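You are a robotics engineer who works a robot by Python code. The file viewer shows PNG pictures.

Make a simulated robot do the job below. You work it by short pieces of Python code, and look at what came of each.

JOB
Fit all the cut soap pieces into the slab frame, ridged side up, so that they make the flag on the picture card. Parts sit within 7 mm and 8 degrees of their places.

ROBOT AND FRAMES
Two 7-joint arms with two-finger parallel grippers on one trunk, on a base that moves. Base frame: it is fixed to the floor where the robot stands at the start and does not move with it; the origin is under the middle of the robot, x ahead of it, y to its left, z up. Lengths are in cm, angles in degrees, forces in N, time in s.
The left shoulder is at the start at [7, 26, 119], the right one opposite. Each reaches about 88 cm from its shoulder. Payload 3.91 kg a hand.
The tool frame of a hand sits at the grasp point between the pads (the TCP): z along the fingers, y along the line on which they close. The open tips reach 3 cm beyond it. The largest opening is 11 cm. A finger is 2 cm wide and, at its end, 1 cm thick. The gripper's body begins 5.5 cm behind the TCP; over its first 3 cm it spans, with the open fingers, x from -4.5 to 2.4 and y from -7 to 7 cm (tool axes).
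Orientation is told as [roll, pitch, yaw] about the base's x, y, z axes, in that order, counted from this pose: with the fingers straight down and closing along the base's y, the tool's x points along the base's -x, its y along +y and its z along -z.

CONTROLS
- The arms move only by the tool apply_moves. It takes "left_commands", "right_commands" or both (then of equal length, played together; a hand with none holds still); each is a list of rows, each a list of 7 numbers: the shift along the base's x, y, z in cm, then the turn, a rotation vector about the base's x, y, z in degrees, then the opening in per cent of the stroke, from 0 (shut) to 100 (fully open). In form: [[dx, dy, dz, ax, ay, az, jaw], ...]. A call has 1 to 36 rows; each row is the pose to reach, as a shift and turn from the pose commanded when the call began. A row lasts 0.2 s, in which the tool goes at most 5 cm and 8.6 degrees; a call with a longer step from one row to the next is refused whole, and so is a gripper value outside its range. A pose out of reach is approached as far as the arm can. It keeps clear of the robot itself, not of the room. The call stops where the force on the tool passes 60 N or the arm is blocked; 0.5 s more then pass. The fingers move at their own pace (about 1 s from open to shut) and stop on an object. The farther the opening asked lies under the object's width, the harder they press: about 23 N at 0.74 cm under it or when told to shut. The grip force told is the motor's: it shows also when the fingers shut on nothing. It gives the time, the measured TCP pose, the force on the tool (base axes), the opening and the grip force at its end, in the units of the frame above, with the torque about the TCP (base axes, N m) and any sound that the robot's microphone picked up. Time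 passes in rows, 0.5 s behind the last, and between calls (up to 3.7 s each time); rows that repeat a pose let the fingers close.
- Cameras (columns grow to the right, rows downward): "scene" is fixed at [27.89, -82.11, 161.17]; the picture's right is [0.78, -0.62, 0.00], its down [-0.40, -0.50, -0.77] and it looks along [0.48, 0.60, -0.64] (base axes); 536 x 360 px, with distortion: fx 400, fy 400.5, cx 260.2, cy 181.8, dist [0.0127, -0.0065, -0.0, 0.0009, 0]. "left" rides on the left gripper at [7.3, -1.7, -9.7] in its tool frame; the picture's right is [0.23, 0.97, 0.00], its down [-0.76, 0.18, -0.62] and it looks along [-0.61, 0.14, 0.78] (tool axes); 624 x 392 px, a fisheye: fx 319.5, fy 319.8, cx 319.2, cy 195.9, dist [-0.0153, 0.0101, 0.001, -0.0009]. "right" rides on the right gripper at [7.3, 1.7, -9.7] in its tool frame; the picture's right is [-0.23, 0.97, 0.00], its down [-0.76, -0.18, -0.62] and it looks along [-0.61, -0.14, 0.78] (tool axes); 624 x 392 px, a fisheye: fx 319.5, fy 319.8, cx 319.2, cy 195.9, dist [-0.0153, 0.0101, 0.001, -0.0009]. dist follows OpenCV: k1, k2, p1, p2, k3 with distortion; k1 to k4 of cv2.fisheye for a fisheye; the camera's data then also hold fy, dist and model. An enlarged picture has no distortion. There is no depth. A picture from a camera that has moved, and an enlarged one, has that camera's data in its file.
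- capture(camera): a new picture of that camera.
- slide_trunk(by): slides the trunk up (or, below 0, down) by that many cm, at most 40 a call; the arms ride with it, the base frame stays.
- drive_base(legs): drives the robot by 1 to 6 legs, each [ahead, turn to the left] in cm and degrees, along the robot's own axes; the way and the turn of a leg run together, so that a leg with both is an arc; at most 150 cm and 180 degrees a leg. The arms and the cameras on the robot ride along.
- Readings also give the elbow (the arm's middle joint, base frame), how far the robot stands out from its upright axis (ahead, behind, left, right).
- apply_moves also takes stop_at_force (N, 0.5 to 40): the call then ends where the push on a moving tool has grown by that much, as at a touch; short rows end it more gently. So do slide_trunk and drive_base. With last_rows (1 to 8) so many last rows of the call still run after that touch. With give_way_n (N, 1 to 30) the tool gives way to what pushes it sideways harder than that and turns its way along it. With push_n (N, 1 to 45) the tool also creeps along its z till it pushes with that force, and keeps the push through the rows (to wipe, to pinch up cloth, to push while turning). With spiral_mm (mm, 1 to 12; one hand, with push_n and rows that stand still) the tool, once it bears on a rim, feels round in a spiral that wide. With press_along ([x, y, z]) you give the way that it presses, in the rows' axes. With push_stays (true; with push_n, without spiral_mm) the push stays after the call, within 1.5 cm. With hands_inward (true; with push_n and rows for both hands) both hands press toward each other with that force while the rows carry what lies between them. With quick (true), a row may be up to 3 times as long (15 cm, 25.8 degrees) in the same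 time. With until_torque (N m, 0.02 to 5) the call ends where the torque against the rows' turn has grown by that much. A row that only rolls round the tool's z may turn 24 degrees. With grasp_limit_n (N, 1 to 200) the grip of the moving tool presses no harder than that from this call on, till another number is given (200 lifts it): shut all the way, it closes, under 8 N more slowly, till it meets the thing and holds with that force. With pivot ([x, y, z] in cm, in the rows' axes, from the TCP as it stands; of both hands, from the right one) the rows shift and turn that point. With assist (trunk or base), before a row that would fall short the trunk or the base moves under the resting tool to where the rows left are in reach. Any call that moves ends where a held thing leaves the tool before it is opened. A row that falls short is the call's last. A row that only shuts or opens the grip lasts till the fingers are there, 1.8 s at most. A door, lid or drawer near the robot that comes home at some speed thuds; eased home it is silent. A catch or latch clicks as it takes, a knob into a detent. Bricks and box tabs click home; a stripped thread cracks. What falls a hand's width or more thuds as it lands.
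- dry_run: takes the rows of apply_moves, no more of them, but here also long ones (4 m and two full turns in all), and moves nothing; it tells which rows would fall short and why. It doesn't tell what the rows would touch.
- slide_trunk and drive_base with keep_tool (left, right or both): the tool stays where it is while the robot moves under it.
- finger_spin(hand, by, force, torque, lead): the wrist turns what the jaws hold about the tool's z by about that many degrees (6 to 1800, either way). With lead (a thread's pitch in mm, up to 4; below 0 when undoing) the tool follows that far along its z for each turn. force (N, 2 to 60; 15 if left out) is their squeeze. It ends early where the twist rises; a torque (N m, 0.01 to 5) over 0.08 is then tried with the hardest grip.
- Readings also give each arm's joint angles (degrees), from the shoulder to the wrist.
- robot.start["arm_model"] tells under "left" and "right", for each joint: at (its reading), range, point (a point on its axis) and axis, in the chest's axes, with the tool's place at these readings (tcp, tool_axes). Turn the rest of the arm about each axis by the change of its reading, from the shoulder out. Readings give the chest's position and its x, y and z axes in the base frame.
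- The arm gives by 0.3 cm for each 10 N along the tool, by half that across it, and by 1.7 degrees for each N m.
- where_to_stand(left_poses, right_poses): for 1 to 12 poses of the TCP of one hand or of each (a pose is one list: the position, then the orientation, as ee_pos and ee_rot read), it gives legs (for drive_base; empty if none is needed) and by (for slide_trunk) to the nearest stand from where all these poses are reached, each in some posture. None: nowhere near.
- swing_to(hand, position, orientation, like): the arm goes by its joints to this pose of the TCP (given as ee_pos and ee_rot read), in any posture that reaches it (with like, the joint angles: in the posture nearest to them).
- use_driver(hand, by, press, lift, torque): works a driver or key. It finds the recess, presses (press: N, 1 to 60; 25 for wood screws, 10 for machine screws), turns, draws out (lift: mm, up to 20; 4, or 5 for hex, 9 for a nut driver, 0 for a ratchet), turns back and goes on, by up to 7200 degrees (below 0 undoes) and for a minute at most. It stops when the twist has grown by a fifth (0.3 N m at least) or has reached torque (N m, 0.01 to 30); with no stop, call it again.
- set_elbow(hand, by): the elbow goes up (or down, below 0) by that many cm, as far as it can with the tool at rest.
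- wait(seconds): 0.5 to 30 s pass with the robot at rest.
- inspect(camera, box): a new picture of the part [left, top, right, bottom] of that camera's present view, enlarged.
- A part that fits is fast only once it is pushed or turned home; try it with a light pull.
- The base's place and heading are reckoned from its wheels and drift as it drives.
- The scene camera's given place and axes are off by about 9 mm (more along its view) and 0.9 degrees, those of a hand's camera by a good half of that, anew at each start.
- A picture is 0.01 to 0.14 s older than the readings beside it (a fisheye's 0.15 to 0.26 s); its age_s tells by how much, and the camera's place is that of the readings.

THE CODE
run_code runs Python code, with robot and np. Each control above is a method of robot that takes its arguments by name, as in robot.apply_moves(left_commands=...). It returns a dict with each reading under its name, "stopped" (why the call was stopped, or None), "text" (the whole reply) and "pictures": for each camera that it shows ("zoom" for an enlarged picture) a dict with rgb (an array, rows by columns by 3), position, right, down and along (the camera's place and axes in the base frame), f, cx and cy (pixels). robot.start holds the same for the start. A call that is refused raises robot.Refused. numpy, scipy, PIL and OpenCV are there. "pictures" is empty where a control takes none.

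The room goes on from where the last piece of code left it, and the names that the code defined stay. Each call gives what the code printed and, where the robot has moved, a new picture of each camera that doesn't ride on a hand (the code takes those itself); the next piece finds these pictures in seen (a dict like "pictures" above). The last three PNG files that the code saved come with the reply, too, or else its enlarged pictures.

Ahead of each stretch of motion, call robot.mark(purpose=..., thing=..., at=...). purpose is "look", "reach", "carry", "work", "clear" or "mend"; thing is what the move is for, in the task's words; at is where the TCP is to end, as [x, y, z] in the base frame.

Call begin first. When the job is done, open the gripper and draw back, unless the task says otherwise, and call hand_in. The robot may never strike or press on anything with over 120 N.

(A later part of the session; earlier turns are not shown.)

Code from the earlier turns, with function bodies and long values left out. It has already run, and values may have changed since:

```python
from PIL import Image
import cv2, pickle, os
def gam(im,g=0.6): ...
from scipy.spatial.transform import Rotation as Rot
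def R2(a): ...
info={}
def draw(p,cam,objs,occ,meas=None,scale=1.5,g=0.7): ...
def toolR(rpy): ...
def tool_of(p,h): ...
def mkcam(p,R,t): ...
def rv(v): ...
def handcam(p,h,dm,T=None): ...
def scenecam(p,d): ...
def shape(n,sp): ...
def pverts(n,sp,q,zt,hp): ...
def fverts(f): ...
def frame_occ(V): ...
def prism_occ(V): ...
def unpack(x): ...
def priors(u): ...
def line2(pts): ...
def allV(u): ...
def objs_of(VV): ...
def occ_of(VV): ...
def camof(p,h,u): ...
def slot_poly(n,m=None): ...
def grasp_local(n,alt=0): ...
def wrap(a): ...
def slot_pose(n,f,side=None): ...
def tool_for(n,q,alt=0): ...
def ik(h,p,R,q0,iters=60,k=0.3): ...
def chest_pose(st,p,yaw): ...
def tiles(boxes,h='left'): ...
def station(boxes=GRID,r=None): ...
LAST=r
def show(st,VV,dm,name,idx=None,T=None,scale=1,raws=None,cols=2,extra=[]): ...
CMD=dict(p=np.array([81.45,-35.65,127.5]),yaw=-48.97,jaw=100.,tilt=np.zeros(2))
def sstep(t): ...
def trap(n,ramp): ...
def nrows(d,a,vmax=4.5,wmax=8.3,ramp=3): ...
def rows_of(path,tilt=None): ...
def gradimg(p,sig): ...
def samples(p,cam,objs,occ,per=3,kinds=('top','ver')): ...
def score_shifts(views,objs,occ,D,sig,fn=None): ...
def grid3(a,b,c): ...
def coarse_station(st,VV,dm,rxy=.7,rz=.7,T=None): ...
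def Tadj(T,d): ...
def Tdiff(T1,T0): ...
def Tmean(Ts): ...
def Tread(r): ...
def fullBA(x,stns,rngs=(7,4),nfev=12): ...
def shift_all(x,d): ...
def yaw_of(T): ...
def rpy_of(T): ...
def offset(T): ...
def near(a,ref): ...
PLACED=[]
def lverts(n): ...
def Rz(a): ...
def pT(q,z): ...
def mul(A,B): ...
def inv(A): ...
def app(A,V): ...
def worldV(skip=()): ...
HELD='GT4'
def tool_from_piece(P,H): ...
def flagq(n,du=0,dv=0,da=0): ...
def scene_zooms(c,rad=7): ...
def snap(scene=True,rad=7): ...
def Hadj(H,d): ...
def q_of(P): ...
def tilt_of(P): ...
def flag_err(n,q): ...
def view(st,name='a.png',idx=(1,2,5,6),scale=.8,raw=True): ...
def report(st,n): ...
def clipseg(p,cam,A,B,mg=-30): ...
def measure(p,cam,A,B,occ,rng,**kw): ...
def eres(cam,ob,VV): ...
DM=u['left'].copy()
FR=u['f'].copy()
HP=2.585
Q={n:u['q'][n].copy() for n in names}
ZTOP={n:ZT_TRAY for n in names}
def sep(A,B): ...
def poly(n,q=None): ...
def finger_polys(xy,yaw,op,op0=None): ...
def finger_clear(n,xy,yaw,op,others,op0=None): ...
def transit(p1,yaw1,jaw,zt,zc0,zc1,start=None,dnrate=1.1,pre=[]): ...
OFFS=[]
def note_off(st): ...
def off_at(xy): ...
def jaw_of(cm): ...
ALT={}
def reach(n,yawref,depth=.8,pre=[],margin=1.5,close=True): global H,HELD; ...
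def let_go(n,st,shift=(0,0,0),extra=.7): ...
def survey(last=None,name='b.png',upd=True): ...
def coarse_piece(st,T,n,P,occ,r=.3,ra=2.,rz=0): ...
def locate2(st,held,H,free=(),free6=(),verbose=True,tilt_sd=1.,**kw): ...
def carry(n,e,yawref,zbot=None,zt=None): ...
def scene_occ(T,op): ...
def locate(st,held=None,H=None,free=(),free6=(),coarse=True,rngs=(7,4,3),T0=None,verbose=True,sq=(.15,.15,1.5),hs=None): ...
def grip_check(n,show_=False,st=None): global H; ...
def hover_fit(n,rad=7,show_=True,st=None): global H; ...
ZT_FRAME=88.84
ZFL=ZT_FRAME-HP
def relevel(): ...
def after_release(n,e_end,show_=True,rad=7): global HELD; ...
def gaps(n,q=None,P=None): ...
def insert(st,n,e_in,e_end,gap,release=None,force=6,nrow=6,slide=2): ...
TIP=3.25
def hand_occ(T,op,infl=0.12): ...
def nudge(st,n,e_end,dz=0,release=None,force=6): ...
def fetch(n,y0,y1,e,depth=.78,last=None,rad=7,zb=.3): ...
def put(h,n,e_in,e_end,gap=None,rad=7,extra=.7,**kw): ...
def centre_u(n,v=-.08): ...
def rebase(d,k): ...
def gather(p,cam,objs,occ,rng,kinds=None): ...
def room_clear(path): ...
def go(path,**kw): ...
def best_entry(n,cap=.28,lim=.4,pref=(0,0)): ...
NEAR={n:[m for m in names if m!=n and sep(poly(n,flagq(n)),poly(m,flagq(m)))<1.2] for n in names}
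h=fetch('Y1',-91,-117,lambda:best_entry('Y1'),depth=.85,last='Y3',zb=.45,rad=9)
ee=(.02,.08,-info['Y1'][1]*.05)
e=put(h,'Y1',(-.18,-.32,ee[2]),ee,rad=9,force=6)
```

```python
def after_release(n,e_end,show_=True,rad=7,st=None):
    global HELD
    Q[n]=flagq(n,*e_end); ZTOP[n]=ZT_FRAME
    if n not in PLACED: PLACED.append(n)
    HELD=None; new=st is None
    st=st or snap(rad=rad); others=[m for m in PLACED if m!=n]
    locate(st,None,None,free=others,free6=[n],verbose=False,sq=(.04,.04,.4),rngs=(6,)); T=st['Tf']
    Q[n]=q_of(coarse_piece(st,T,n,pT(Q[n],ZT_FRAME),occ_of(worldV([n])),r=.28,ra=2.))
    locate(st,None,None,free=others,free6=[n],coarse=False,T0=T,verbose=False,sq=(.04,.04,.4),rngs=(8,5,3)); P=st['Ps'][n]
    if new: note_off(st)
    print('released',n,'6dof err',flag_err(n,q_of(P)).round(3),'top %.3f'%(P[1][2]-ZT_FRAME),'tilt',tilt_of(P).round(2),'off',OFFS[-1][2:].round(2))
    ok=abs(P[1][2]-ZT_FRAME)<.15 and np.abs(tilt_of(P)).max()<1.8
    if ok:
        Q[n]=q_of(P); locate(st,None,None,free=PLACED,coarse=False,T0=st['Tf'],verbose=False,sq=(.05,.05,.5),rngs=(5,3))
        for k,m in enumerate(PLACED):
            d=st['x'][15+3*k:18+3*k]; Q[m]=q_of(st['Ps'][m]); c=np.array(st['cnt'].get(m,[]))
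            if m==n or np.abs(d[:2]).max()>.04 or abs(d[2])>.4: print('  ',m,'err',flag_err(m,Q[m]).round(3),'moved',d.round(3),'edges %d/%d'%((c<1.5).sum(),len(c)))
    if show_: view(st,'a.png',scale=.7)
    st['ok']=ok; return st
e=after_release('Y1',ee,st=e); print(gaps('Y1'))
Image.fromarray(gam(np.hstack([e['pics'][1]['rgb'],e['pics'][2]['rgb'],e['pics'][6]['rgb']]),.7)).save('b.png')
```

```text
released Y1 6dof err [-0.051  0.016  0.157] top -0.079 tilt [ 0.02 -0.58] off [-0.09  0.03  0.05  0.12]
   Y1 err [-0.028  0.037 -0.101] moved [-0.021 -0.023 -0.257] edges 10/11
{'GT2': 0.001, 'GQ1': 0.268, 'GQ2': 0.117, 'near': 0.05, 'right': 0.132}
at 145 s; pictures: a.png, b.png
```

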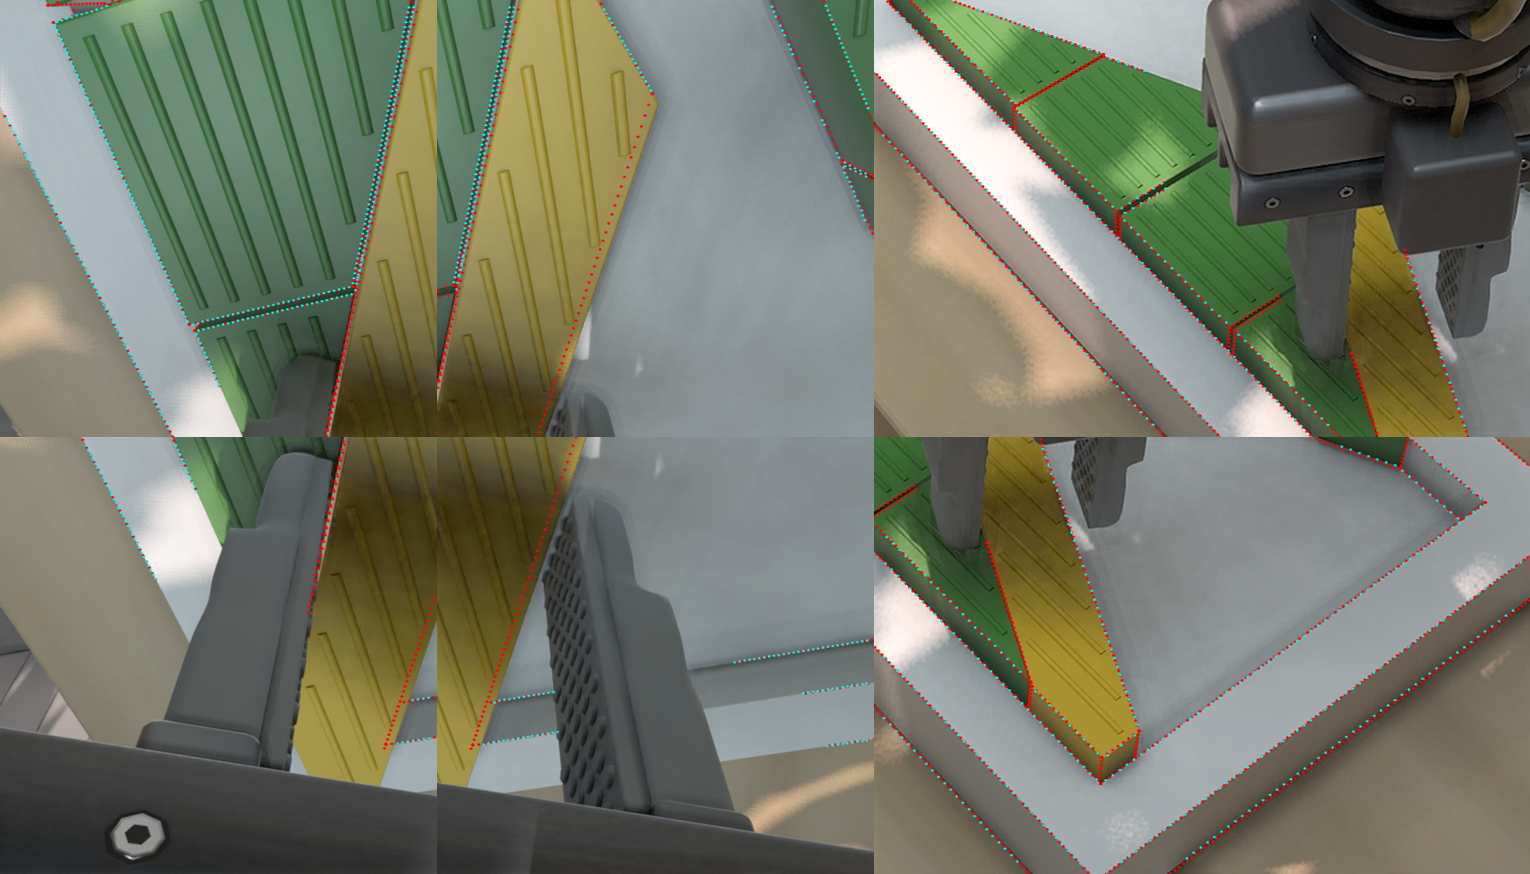

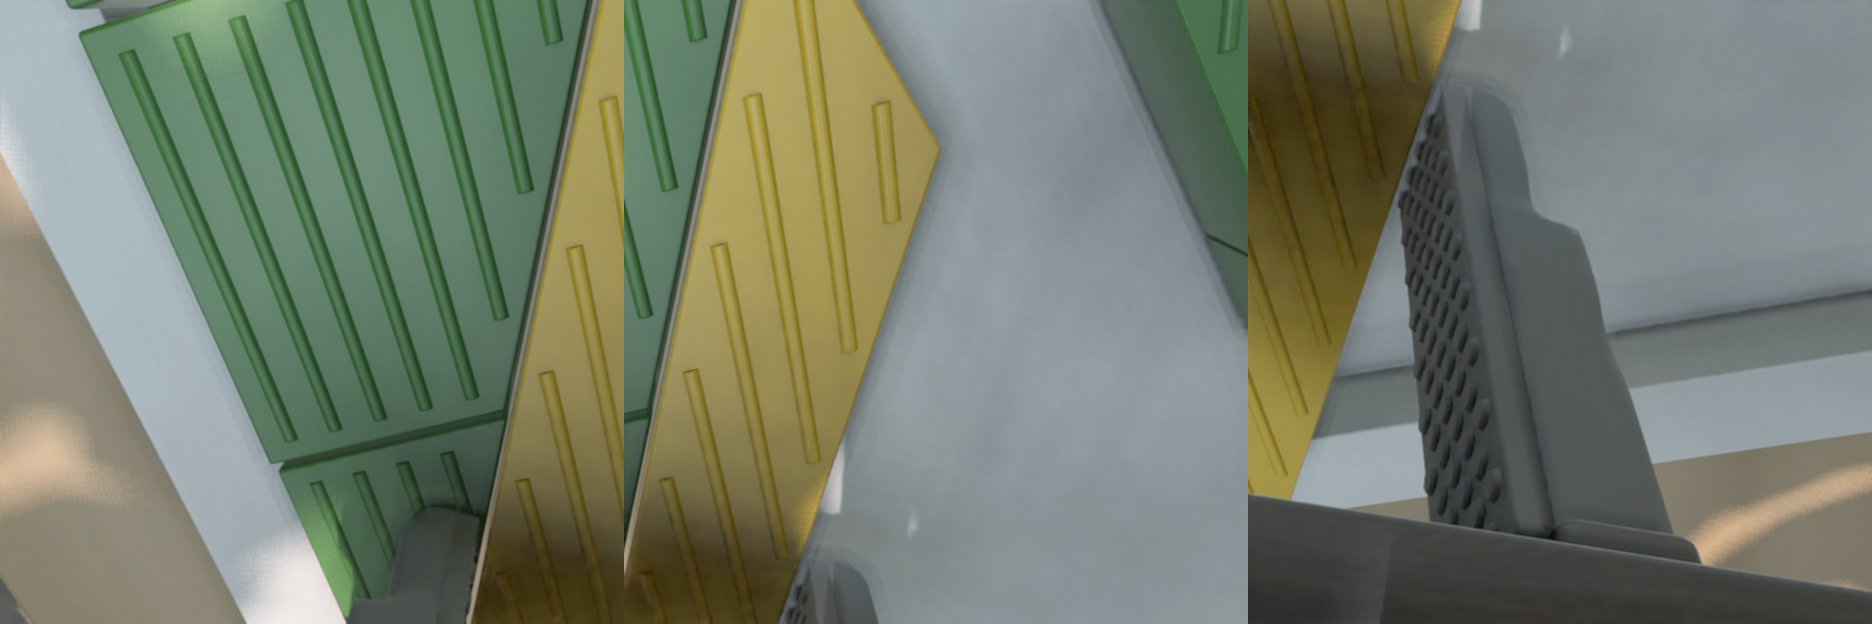

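```python
e=after_release('Y1',ee,rad=9); OFFS.pop(); print(gaps('Y1'))
```

```text
released Y1 6dof err [-0.051  0.017  0.16 ] top -0.077 tilt [ 0.02 -0.58] off [-0.08  0.03  0.05  0.13]
   Y1 err [-0.028  0.038 -0.096] moved [-0.021 -0.022 -0.256] edges 10/11
{'GT2': -0.003, 'GQ1': 0.267, 'GQ2': 0.116, 'near': 0.05, 'right': 0.132}
at 145 s; pictures: a.png
```

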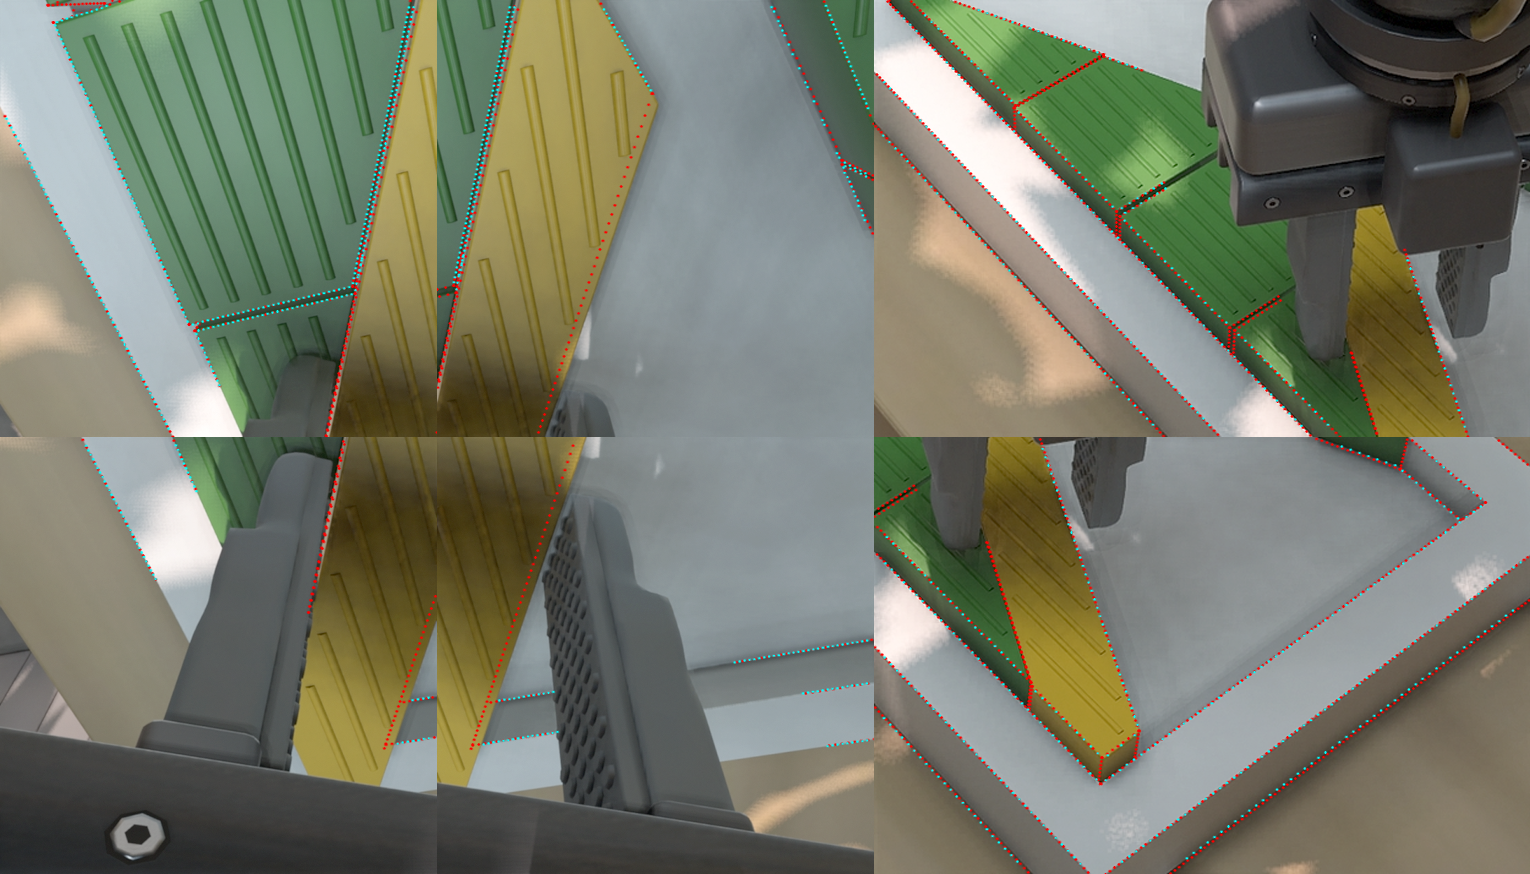

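```python
h=fetch('Y4',-91,-64,lambda:best_entry('Y4'),depth=.85,last='Y1',zb=.5,rad=9); b=best_entry('Y4'); print(b,gaps('Y4',flagq('Y4',*b)))
```

```text
pick Y4 [94.71  0.18] -90.6 width 2.58 finger clearance (np.float64(7.65), 'KQ1')
rows 20
t 149.9 stopped None pos [94.63, 0.2, 90.35] rot [-0.3, -0.2, -90.4] read-cmd [-0.05 -0.03  0.02] 0.18 F [0.2, -0.3, -0.3] open 2.56 grip 10.8 q [74.6, 73.1, -112.0, 83.3, -53.1, -0.2, 59.5] chest z 136.0
   >> left joints allow a turn about the tool's z of: [240.0, -110.0]
grip: piece moved [-0.19 -0.05  0.39] depth 0.75 edges 9/14 off [-0.11  0.05 -0.04  0.13] rpy [ -0.39  -0.23 -90.45]
survey: scene shift [-0.007  0.005  0.003] F edges 26 28
  last Y1 top vs level -0.009 sd 0.089 tilt [ 0.1  -0.01]
   GT4 err [ 0.144  0.016 -0.165] moved [ 0.002 -0.03  -0.039] edges 8/8
   GQ4 err [ 0.166  0.057 -0.004] moved [-0.006 -0.045  0.044] edges 10/10
   Y1 err [0.006 0.054 0.092] moved [-0.016 -0.034  0.188] edges 11/11
true depth 1.00
carry Y4 rows 21 to [ 75.59 -44.23  94.1 ] -63.9
t 154.4 stopped None pos [75.32, -44.32, 94.24] rot [0.0, -0.1, -64.3] read-cmd [-0.27 -0.09  0.14] -0.26 F [-0.4, -0.6, -0.6] open 2.56 grip 11.0 q [79.5, 14.0, -103.8, 63.7, -70.6, -2.2, 125.3] chest z 136.18
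   >> left joints allow a turn about the tool's z of: [320.0, -50.0]
  wide search
hover: tool-read [-0.01 -0.07  0.06 -0.02 -0.18 -0.06] slip [-1.13 -0.1   0.08  0.12 -0.01 -0.04] depth 0.79 scene [-0.01  0.01  0.01]
  edges {'Y1': '14/15', 'GT2': '4/4', 'GQ2': '6/6', 'F': '32/33', 'Y4': '26/34', 'GT4': '4/4', 'GQ3': '9/9', 'GQ4': '7/7', 'Y3': '8/8', 'GT3': '3/3', 'GQ1': '6/6'}
err [ 0.099 -0.406 -0.389] tilt [ 0.64 -1.46] bottom over floor 3.105 off [-0.256 -0.216  0.053 -0.235]
hover gaps {'GT4': 0.461, 'GQ4': 0.455, 'GQ3': 0.493, 'Y3': 0.559, 'Y1': -0.115, 'far': 0.538, 'right': -0.024}
(-0.02, -0.08, 0) {'GT4': 0.102, 'GQ4': 0.152, 'GQ3': 0.206, 'Y3': 0.274, 'Y1': 0.104, 'far': 0.18, 'right': 0.12}
at 154 s; pictures: scene, b.png, a.png
```

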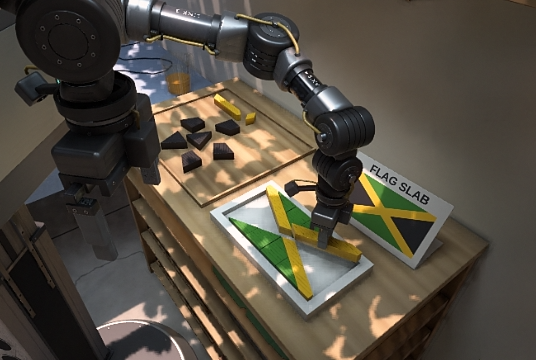

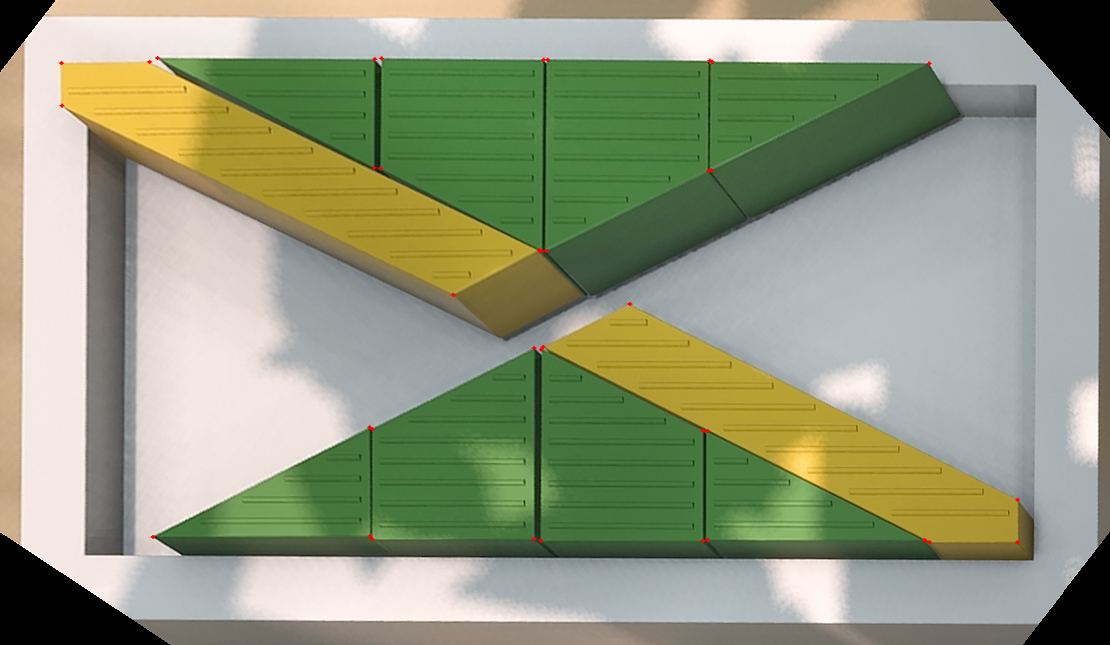

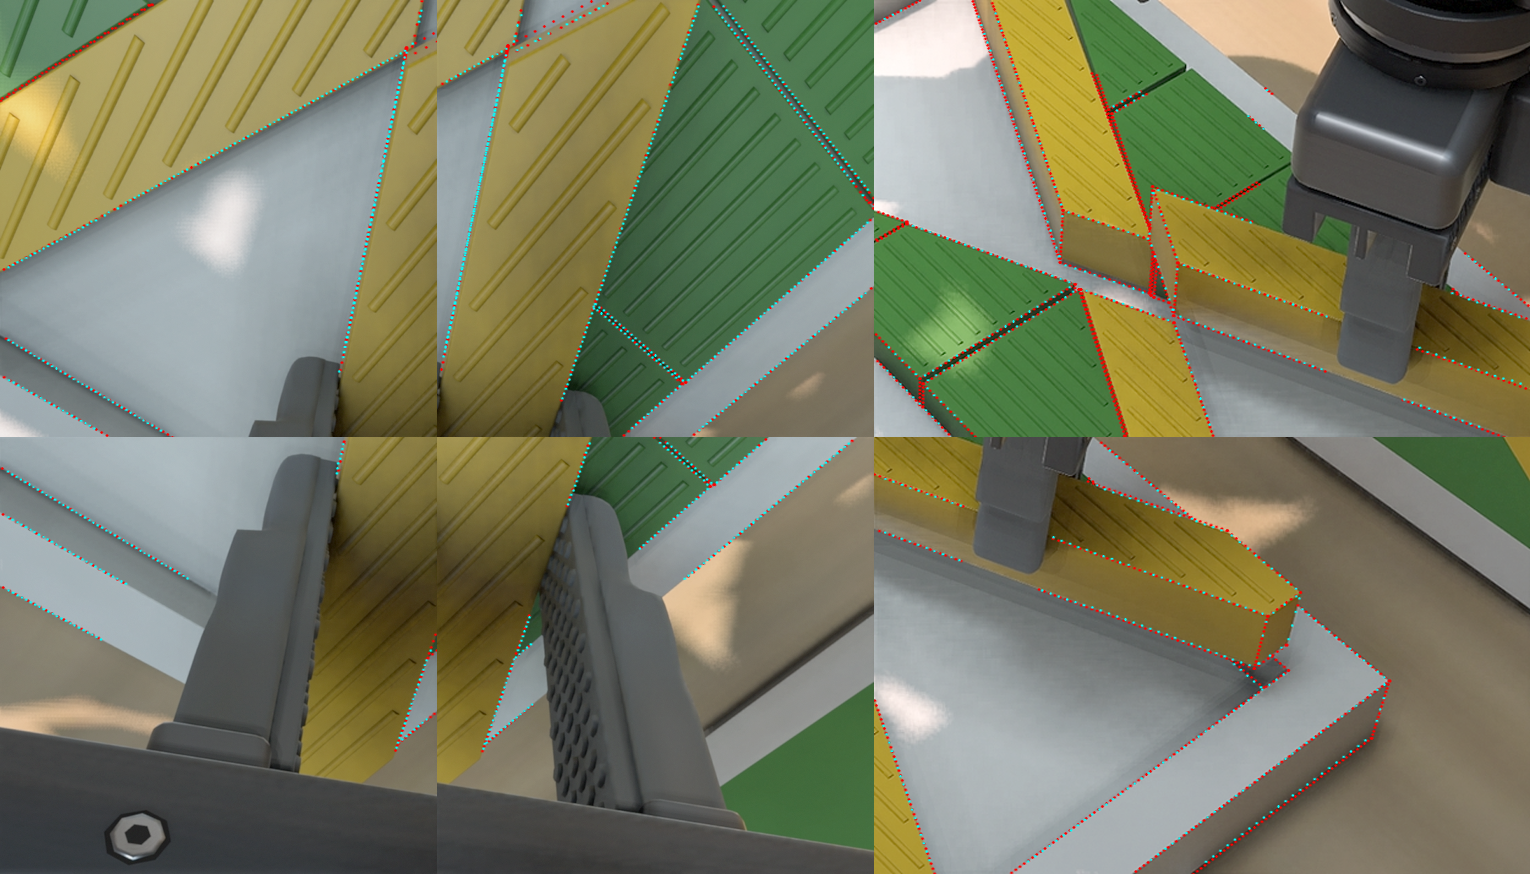

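```python
st=h; T=st['Tf']
pe=tiles([[250,0,380,100]])[0]
O=objs_of(st['VV']).values()
a=draw(pe,handcam(pe,'left',DM,T),O,st['occ'],None,1.3); b=cv2.resize(gam(pe['rgb'],.9),None,fx=1.3,fy=1.3,interpolation=cv2.INTER_CUBIC)
Image.fromarray(np.hstack([a,b])).save('a.png')
print(Rot.from_matrix(st['H'][0]).as_euler('xyz',degrees=True),st['H'][1])
for i,(p,ob) in enumerate(zip(st['pics'],st['ob'])):
    r_=eres(handcam(p,'left',DM,T),ob,st['VV']).reshape(-1,2); print(i,[(o[0],o[1],o[2],(rr/o[4]).round(1).tolist()) for o,rr in zip(ob,r_) if o[0]=='Y4'])
for i,(p,ob) in enumerate(zip(st['sz'],st['sob'])):
    r_=eres(scenecam(p,st['sc']),ob,st['VV']).reshape(-1,2); print('s',i,[(o[0],o[1],o[2],(rr/o[4]).round(1).tolist()) for o,rr in zip(ob,r_) if o[0]=='Y4'])
```

```text
[-178.69596236   -0.78726303 -153.57416342] [-0.03055455 -0.04279026  2.2129639 ]
0 []
1 [('Y4', 3, 4, [-0.1, 0.1]), ('Y4', 8, 9, [-0.6, -0.3])]
2 [('Y4', 1, 2, [1.0, 1.4]), ('Y4', 2, 3, [-0.1, 0.7]), ('Y4', 3, 4, [0.2, 0.5]), ('Y4', 8, 9, [-0.3, -0.0])]
3 []
4 []
5 [('Y4', 1, 2, [-0.1, -0.0]), ('Y4', 3, 4, [1.0, 1.7])]
6 [('Y4', 1, 2, [0.3, 1.1])]
7 []
s 0 [('Y4', 1, 2, [-0.8, -0.9]), ('Y4', 2, 3, [0.4, -0.4]), ('Y4', 3, 4, [0.1, -0.9]), ('Y4', 7, 8, [-0.5, -0.8]), ('Y4', 8, 9, [-0.8, -0.7]), ('Y4', 2, 7, [-0.4, -0.1]), ('Y4', 3, 8, [0.1, 0.5])]
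s 1 [('Y4', 0, 1, [-0.1, -0.5]), ('Y4', 1, 2, [-1.2, -1.3]), ('Y4', 3, 4, [0.1, -0.5]), ('Y4', 4, 0, [0.4, 0.4]), ('Y4', 8, 9, [-0.4, -1.3]), ('Y4', 9, 5, [-0.9, -0.7]), ('Y4', 0, 5, [-0.3, -0.4]), ('Y4', 4, 9, [0.3, -1.9])]
s 2 [('Y4', 1, 2, [-1.3, -1.0]), ('Y4', 3, 4, [0.4, -0.5]), ('Y4', 7, 8, [-0.3, -0.7]), ('Y4', 8, 9, [-0.4, -1.1]), ('Y4', 3, 8, [0.5, -0.2])]
s 3 [('Y4', 0, 1, [0.2, -0.2]), ('Y4', 1, 2, [-0.8, -0.9]), ('Y4', 3, 4, [-0.2, -0.9]), ('Y4', 4, 0, [0.1, -0.2]), ('Y4', 8, 9, [-0.6, -0.7])]
at 154 s; pictures: a.png
```

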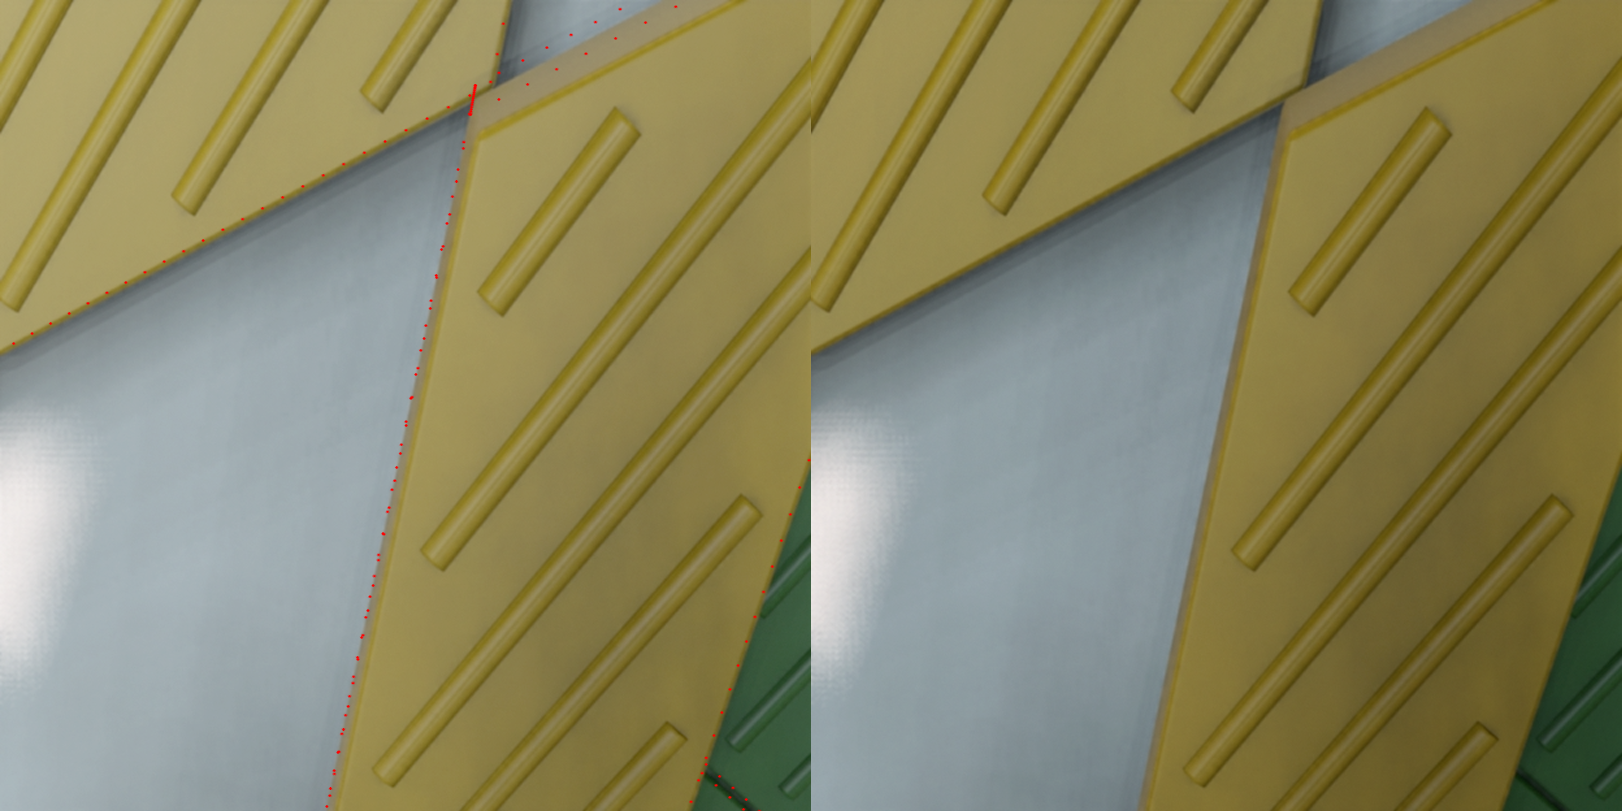

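```python
st['pics']=st['pics'][:8]+[pe]
def refit_held(st,n,H0,dxs=(-.2,-.1,0,.1,.2),dzs=(0,),pitches=(0,)):
    out=[]; T0=st['Tf']
    for dx in dxs:
        for dz in dzs:
            for pt in pitches:
                s=dict(st); Hh=(rv([0,pt,0])@H0[0],H0[1]+[dx,0,dz])
                locate(s,n,Hh,free=[],coarse=False,T0=T0,rngs=(5,3),verbose=False,hs=[.15,1,.3,.1,.03,.1])
                c=np.array(s['cnt'][n]); sc=np.exp(-c**2/2).sum(); out.append((sc,s))
                print(dx,dz,pt,'score %.1f'%sc,'%d/%d'%((c<1.5).sum(),len(c)),s['H'][1].round(3),Rot.from_matrix(s['H'][0]@H0[0].T).as_rotvec(degrees=True).round(2),flag_err(n,q_of(s['Ps'][n])).round(3))
    return max(out,key=lambda t:t[0])[1]
H0=(toolR([0,0,0]).T@Rz(153.435),np.array([-.03,-.02,2.25])); print(Rot.from_matrix(H0[0]@h['H'][0].T).as_rotvec(degrees=True))
h2=refit_held(st,'Y4',H0,dxs=(-.3,-.2,-.1),dzs=(0,.12),pitches=(0,))
report(h2,'Y4'); print(gaps('Y4',q_of(h2['Ps']['Y4'])))
view(h2,'a.png',idx=(1,8,5,6),scale=.7)
```

```text
[  -0.19273324   -2.3830833  -179.85391695]
-0.3 0 0 score 16.4 22/31 [-0.353 -0.003  2.282] [-0.13 -0.31  0.09] [  0.369  -0.225 179.372]
-0.3 0.12 0 score 18.0 24/31 [-0.351 -0.     2.288] [-0.11 -0.3   0.08] [  0.365  -0.224 179.384]
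-0.2 0 0 score 13.1 19/29 [-0.196 -0.01   2.265] [-0.19 -0.08  0.  ] [  0.231  -0.302 179.46 ]
-0.2 0.12 0 score 13.5 17/26 [-1.660e-01 -2.000e-03  2.286e+00] [-0.14 -0.26  0.08] [  0.2    -0.306 179.38 ]
-0.1 0 0 score 14.0 17/25 [-0.135 -0.003  2.284] [-0.15 -0.29  0.09] [ 1.73000e-01 -3.21000e-01  1.79369e+02]
-0.1 0.12 0 score 15.5 18/26 [-1.420e-01  1.000e-03  2.293e+00] [-0.13 -0.26  0.07] [ 1.76000e-01 -3.13000e-01  1.79399e+02]
err [  0.365  -0.224 179.384] tilt [-0.37 -0.35] bottom over floor 3.03 off [-0.251 -0.213  0.053 -0.24 ]
{'GT4': 0.407, 'GQ4': 0.384, 'Y1': 0.412, 'far': 0.003, 'right': -1.006}
at 154 s; pictures: a.png
```

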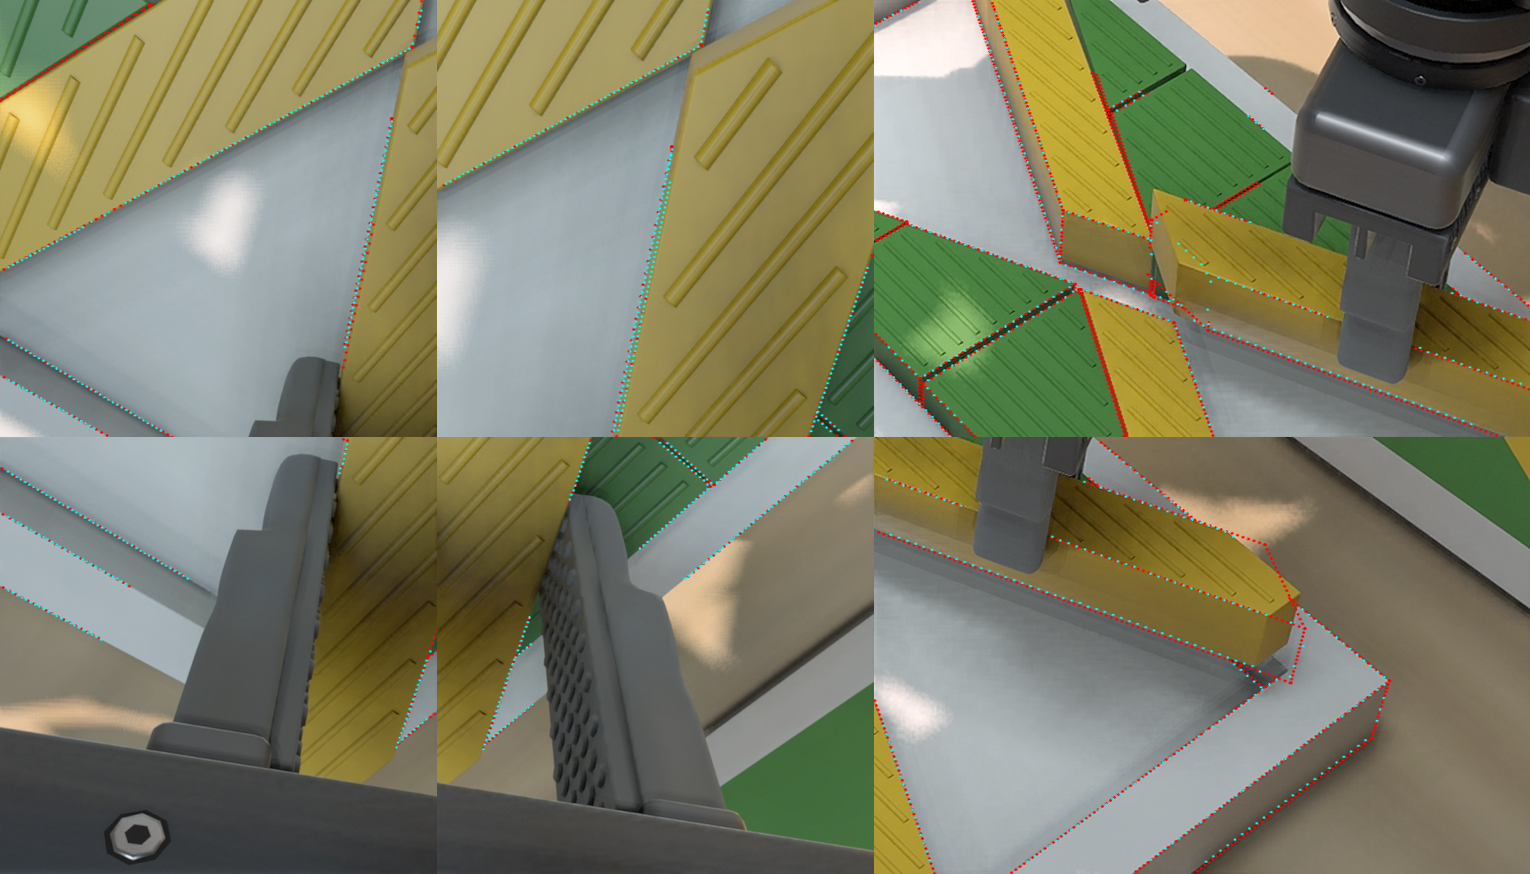

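```python
H0=(toolR([0,0,0]).T@Rz(-26.565),np.array([-.03,-.01,2.25])); print(Rot.from_matrix(H0[0]@h['H'][0].T).as_rotvec(degrees=True))
H0=(toolR([0,0,0]).T@Rz(-26.565),np.array([-.03,-.01,2.25]))
if np.linalg.norm(Rot.from_matrix(H0[0]@h['H'][0].T).as_rotvec(degrees=True))>5: print('still off')
h2=refit_held(st,'Y4',H0,dxs=(-.25,-.15,-.05),dzs=(0,.12),pitches=(0,))
report(h2,'Y4'); print(gaps('Y4',q_of(h2['Ps']['Y4'])))
view(h2,'a.png',idx=(1,8,5,6),scale=.7)
```

```text
[ 1.51826012 -0.12279017  0.13019627]
-0.25 0 0 score 15.0 18/28 [-2.290e-01 -2.000e-03  2.293e+00] [-0.15 -0.1   0.03] [ 0.256 -0.279 -0.562]
-0.25 0.12 0 score 21.3 24/35 [-1.150e-01 -1.000e-03  2.295e+00] [-0.12 -0.13  0.03] [ 0.153 -0.328 -0.566]
-0.15 0 0 score 15.0 18/34 [-0.189 -0.027  2.219] [-0.14  0.98 -0.28] [ 0.232 -0.32  -0.254]
-0.15 0.12 0 score 15.3 20/33 [-0.174 -0.006  2.277] [-0.08  0.56 -0.18] [ 0.208 -0.308 -0.354]
-0.05 0 0 score 22.6 26/40 [-1.100e-01 -2.000e-03  2.292e+00] [-0.13 -0.18  0.07] [ 0.146 -0.333 -0.612]
-0.05 0.12 0 score 22.7 25/40 [-1.100e-01 -1.000e-03  2.295e+00] [-0.13 -0.17  0.07] [ 0.147 -0.332 -0.604]
err [ 0.147 -0.332 -0.604] tilt [-0.28 -0.34] bottom over floor 3.024 off [-0.254 -0.209  0.054 -0.242]
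{'GT4': 0.407, 'GQ4': 0.378, 'GQ3': 0.415, 'Y3': 0.484, 'Y1': -0.016, 'far': 0.481, 'right': -0.086}
at 154 s; pictures: a.png
```

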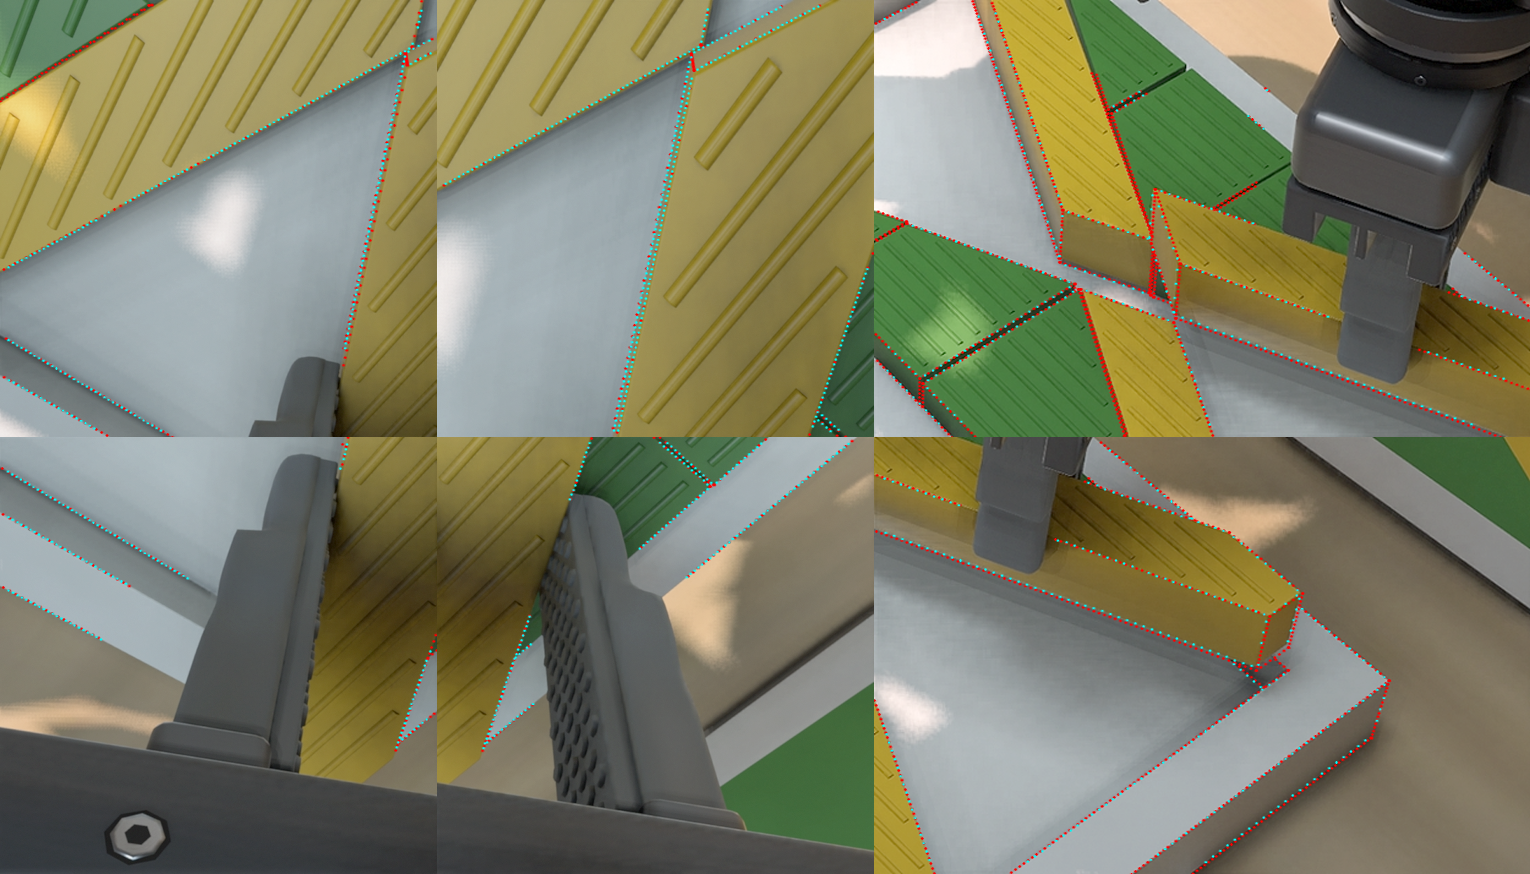

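```python
def insert2(st,n,way,release=None,force=6):
    """way: list of (flag error, bottom over floor), one row each"""
    H=st['H']; T=st['Tf']; P=mul(T,H); q2=q_of(P); path=[]
    for e,zb in way:
        q=flagq(n,*e); da=wrap(q[2]-q2[2]); arm=Rz(da)@(T[1]-P[1])
        path.append(np.r_[CMD['p']+np.r_[q[:2],ZFL+zb+HP]+arm-T[1],CMD['yaw']+da,0])
    if release is not None: path+=[path[-1].copy(),np.r_[path[-1][:4],release]]
    print('insert: shift',(path[-1][:3]-CMD['p']).round(2),'rows',len(path)); return go(path,stop_at_force=force)
def put2(h,n,e1,e2,e3,rad=7,force=5,extra=.7):
    e1,e2,e3=map(lambda e:np.array(e,float),(e1,e2,e3)); P=h['Ps'][n]; e0=flag_err(n,q_of(P)); z0=P[1][2]-HP-ZFL; gap=TIP-h['H'][1][2]+.22
    for nm,e in(('entry',e1),('mid',e2),('end',e3)): print(nm,gaps(n,flagq(n,*e)))
    way=[((e0+2*e1)/3,z0-.03),(e1,z0-.12),(e1,2.55),(e1,2.2),((e1+e2)/2,1.95),(e2,1.75),(e2,(1.75+gap)/2),(e2*.7+e3*.3,gap+.04),(e2*.2+e3*.8,gap),(e3,gap)]
    r=insert2(h,n,way,release=jaw_of(LAST['left_opening']+extra),force=force)
    if r['stopped'] is None:
        e=after_release(n,e3,rad=rad); print('gaps',gaps(n)); return e
H=h2['H']; e=put2(h2,'Y4',(.27,-.06,0),(-.04,-.08,0),(.03,.07,0),rad=9)
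```

```text
entry {'GT4': 0.214, 'GQ4': 0.264, 'GQ3': 0.324, 'Y3': 0.39, 'Y1': 0.251, 'far': 0.16, 'right': -0.17}
mid {'GT4': 0.093, 'GQ4': 0.143, 'GQ3': 0.197, 'Y3': 0.264, 'Y1': 0.111, 'far': 0.18, 'right': 0.14}
end {'GT4': -0.01, 'GQ4': 0.04, 'GQ3': 0.094, 'Y3': 0.164, 'Y1': 0.261, 'far': 0.03, 'right': 0.07}
insert: shift [ 0.4   0.11 -1.85] rows 12
t 157.4 stopped None pos [76.1, -44.12, 92.35] rot [0.0, 0.1, -63.4] read-cmd [0.1  0.   0.09] 0.03 F [0.2, 0.6, -0.2] open 3.25 grip 0.1 q [77.6, 13.5, -104.5, 60.5, -69.1, -2.2, 123.5] chest z 136.18
   >> left joints allow a turn about the tool's z of: [320.0, -60.0]
released Y4 6dof err [-0.132 -0.105 -0.064] top 0.019 tilt [-0.16 -0.13] off [-0.06  0.11  0.   -0.1 ]
   GT4 err [0.073 0.053 0.166] moved [0.037 0.055 0.375] edges 12/12
   Y4 err [-0.138 -0.092  0.068] moved [0.013 0.005 0.132] edges 29/32
gaps {'GT4': 0.129, 'GQ4': 0.137, 'GQ3': 0.174, 'Y3': 0.225, 'Y1': 0.131, 'far': 0.183, 'right': 0.241}
at 157 s; pictures: scene, a.png
```

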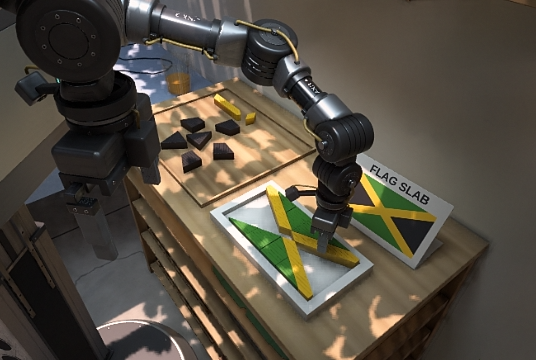

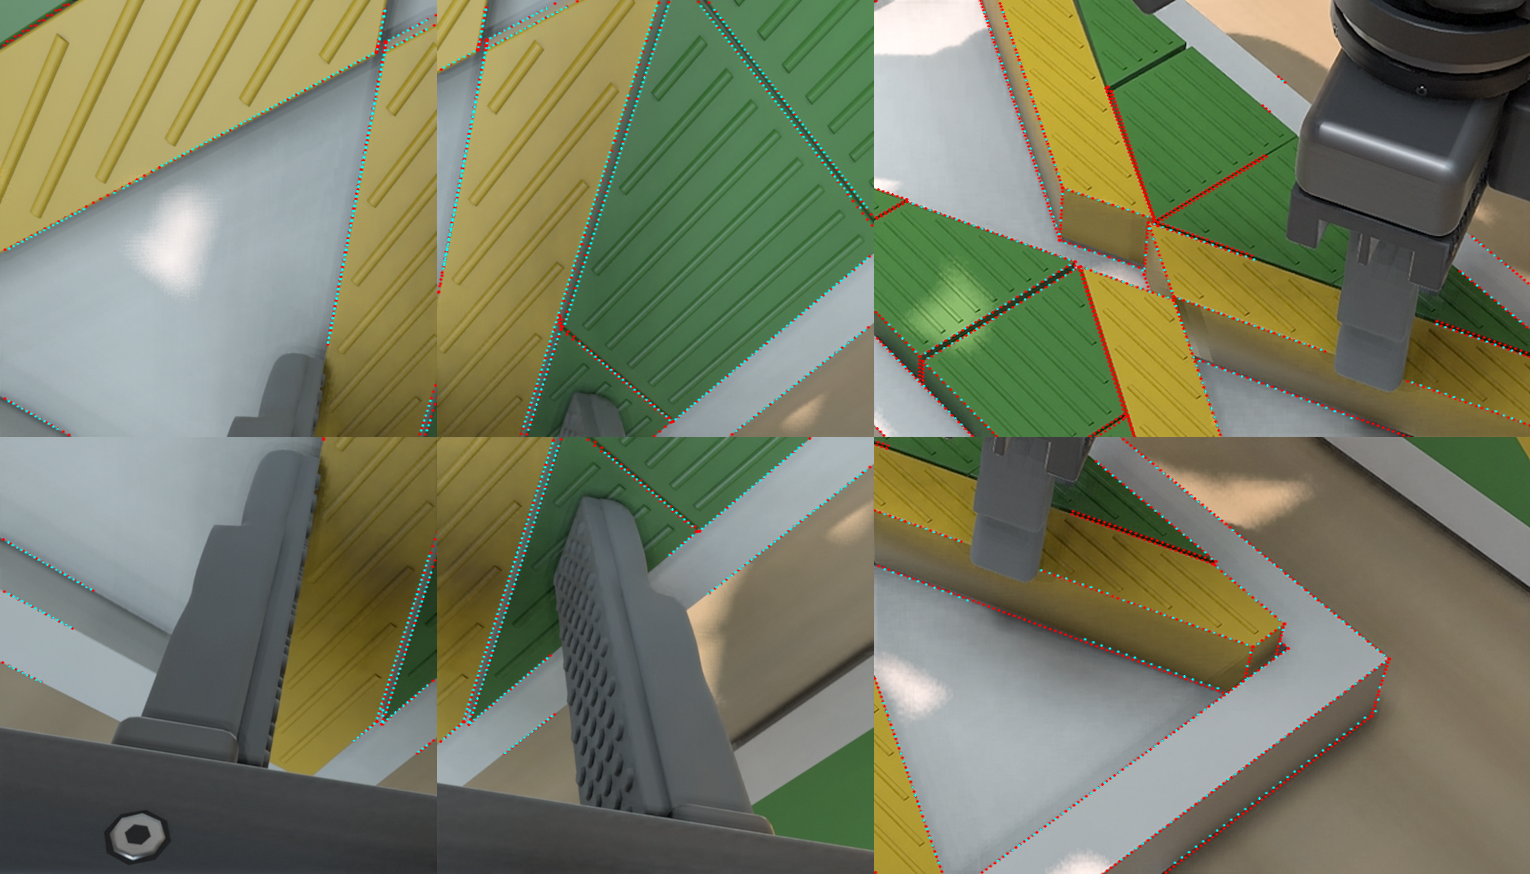

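```python
ALT['YD']=1
def best_entry3(n,cap=.25,lim=.45,walls=True,das=(0,),pref=(0,0),step=.03):
    best=None; nb=[poly(m) for m in NEAR[n] if m in PLACED]
    for da in das:
      for a in np.arange(-lim,lim+.001,step):
        for b in np.arange(-lim,lim+.001,step):
            A=poly(n,flagq(n,a,b,da)); L=(A-FR[:2])@R2(FR[2]); g=min(FR[4]-np.abs(L[:,0]).max(),FR[3]-np.abs(L[:,1]).max(),cap) if walls else cap
            for B in nb:
                if best is not None and g<best[0]-.001: break
                g=min(g,sep(A,B))
            s=g-.03*np.hypot(a-pref[0],b-pref[1])-.01*abs(da)
            if best is None or s>best[0]: best=(s,a,b,da)
    return tuple(round(float(v),3) for v in best[1:])
b=best_entry3('YD',step=.015); print(b,gaps('YD',flagq('YD',*b)))
h=fetch('YD',-190,-117,lambda:best_entry3('YD',step=.015),depth=.78,last='Y4',zb=.3); b=best_entry3('YD',step=.015); print(b,gaps('YD',flagq('YD',*b)))
```

```text
(0.24, 0.075, 0.0) {'GQ4': 0.444, 'GQ1': 0.1, 'GQ2': 0.251, 'GQ3': 0.368, 'Y3': 0.1, 'Y1': 0.201, 'Y4': 0.123}
pick YD [97.04 12.  ] -190.3 width 2.58 finger clearance (np.float64(1.34), 'Y2')
rows 24
clearance card, max x (np.float64(6.1), np.float64(108.2))
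t 163.5 stopped None pos [96.97, 11.93, 90.72] rot [0.0, 0.3, 169.7] read-cmd [-0.15 -0.02  0.26] 0.04 F [-0.1, 0.6, 1.4] open 2.5 grip 10.6 q [82.5, 81.4, -126.8, 76.1, -46.1, 8.3, -52.9] chest z 135.52
   >> left joints allow a turn about the tool's z of: [120.0, -230.0]
grip: piece moved [-0.03 -0.05  1.03] depth 0.46 edges 10/19 off [ 0.   -0.04  0.11 -0.04] rpy [ -0.23   0.28 169.62]
survey: scene shift [-0.006  0.005  0.   ] F edges 23 24
  last Y4 top vs level 0.018 sd 0.076 tilt [-0.3   0.48]
   GQ3 err [-0.042  0.057 -0.439] moved [-0.002  0.076 -0.254] edges 5/5
   Y4 err [-0.129 -0.091  0.112] moved [ 0.001 -0.009  0.044] edges 21/21
true depth 0.71
carry YD rows 23 to [ 71.57 -35.65  94.2 ] -117.9
clearance card, max x (np.float64(11.9), np.float64(108.2))
t 168.3 stopped None pos [71.54, -35.68, 94.39] rot [0.1, 0.1, -118.0] read-cmd [-0.03 -0.03  0.19] -0.0 F [0.0, -0.6, 0.2] open 2.5 grip 10.7 q [80.9, 25.6, -106.4, 94.1, -70.3, -9.8, 88.9] chest z 135.87
   >> left joints allow a turn about the tool's z of: [270.0, -80.0]
hover: tool-read [-0.03  0.01  0.07  0.01  0.01  0.19] slip [-0.16  0.02  0.56 -0.01  0.03  0.04] depth 0.42 scene [-0.   -0.    0.01]
  edges {'GT1': '9/10', 'GQ1': '13/14', 'GQ2': '7/7', 'F': '13/13', 'Y3': '9/10', 'YD': '19/23', 'Y4': '8/9', 'GT3': '4/4', 'GQ3': '11/11', 'GQ4': '9/9', 'Y1': '4/4', 'GT4': '4/4'}
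   GT1 moved [-0.008  0.013 -0.319] err [ 0.089 -0.022  0.257]
   GQ3 moved [ 0.017 -0.065  0.244] err [-0.106  0.074 -0.194]
err [ 0.283  0.069 -0.601] tilt [-0.42 -0.35] bottom over floor 3.172 off [-0.018  0.076  0.392  0.035]
hover gaps {'GQ4': 0.446, 'GQ1': 0.141, 'GQ2': 0.276, 'GQ3': 0.383, 'Y3': 0.079, 'Y1': 0.197, 'Y4': 0.147}
(0.225, 0.06, 0.0) {'GQ4': 0.416, 'GQ1': 0.117, 'GQ2': 0.254, 'GQ3': 0.355, 'Y3': 0.12, 'Y1': 0.206, 'Y4': 0.118}
at 168 s; pictures: scene, b.png, a.png
```

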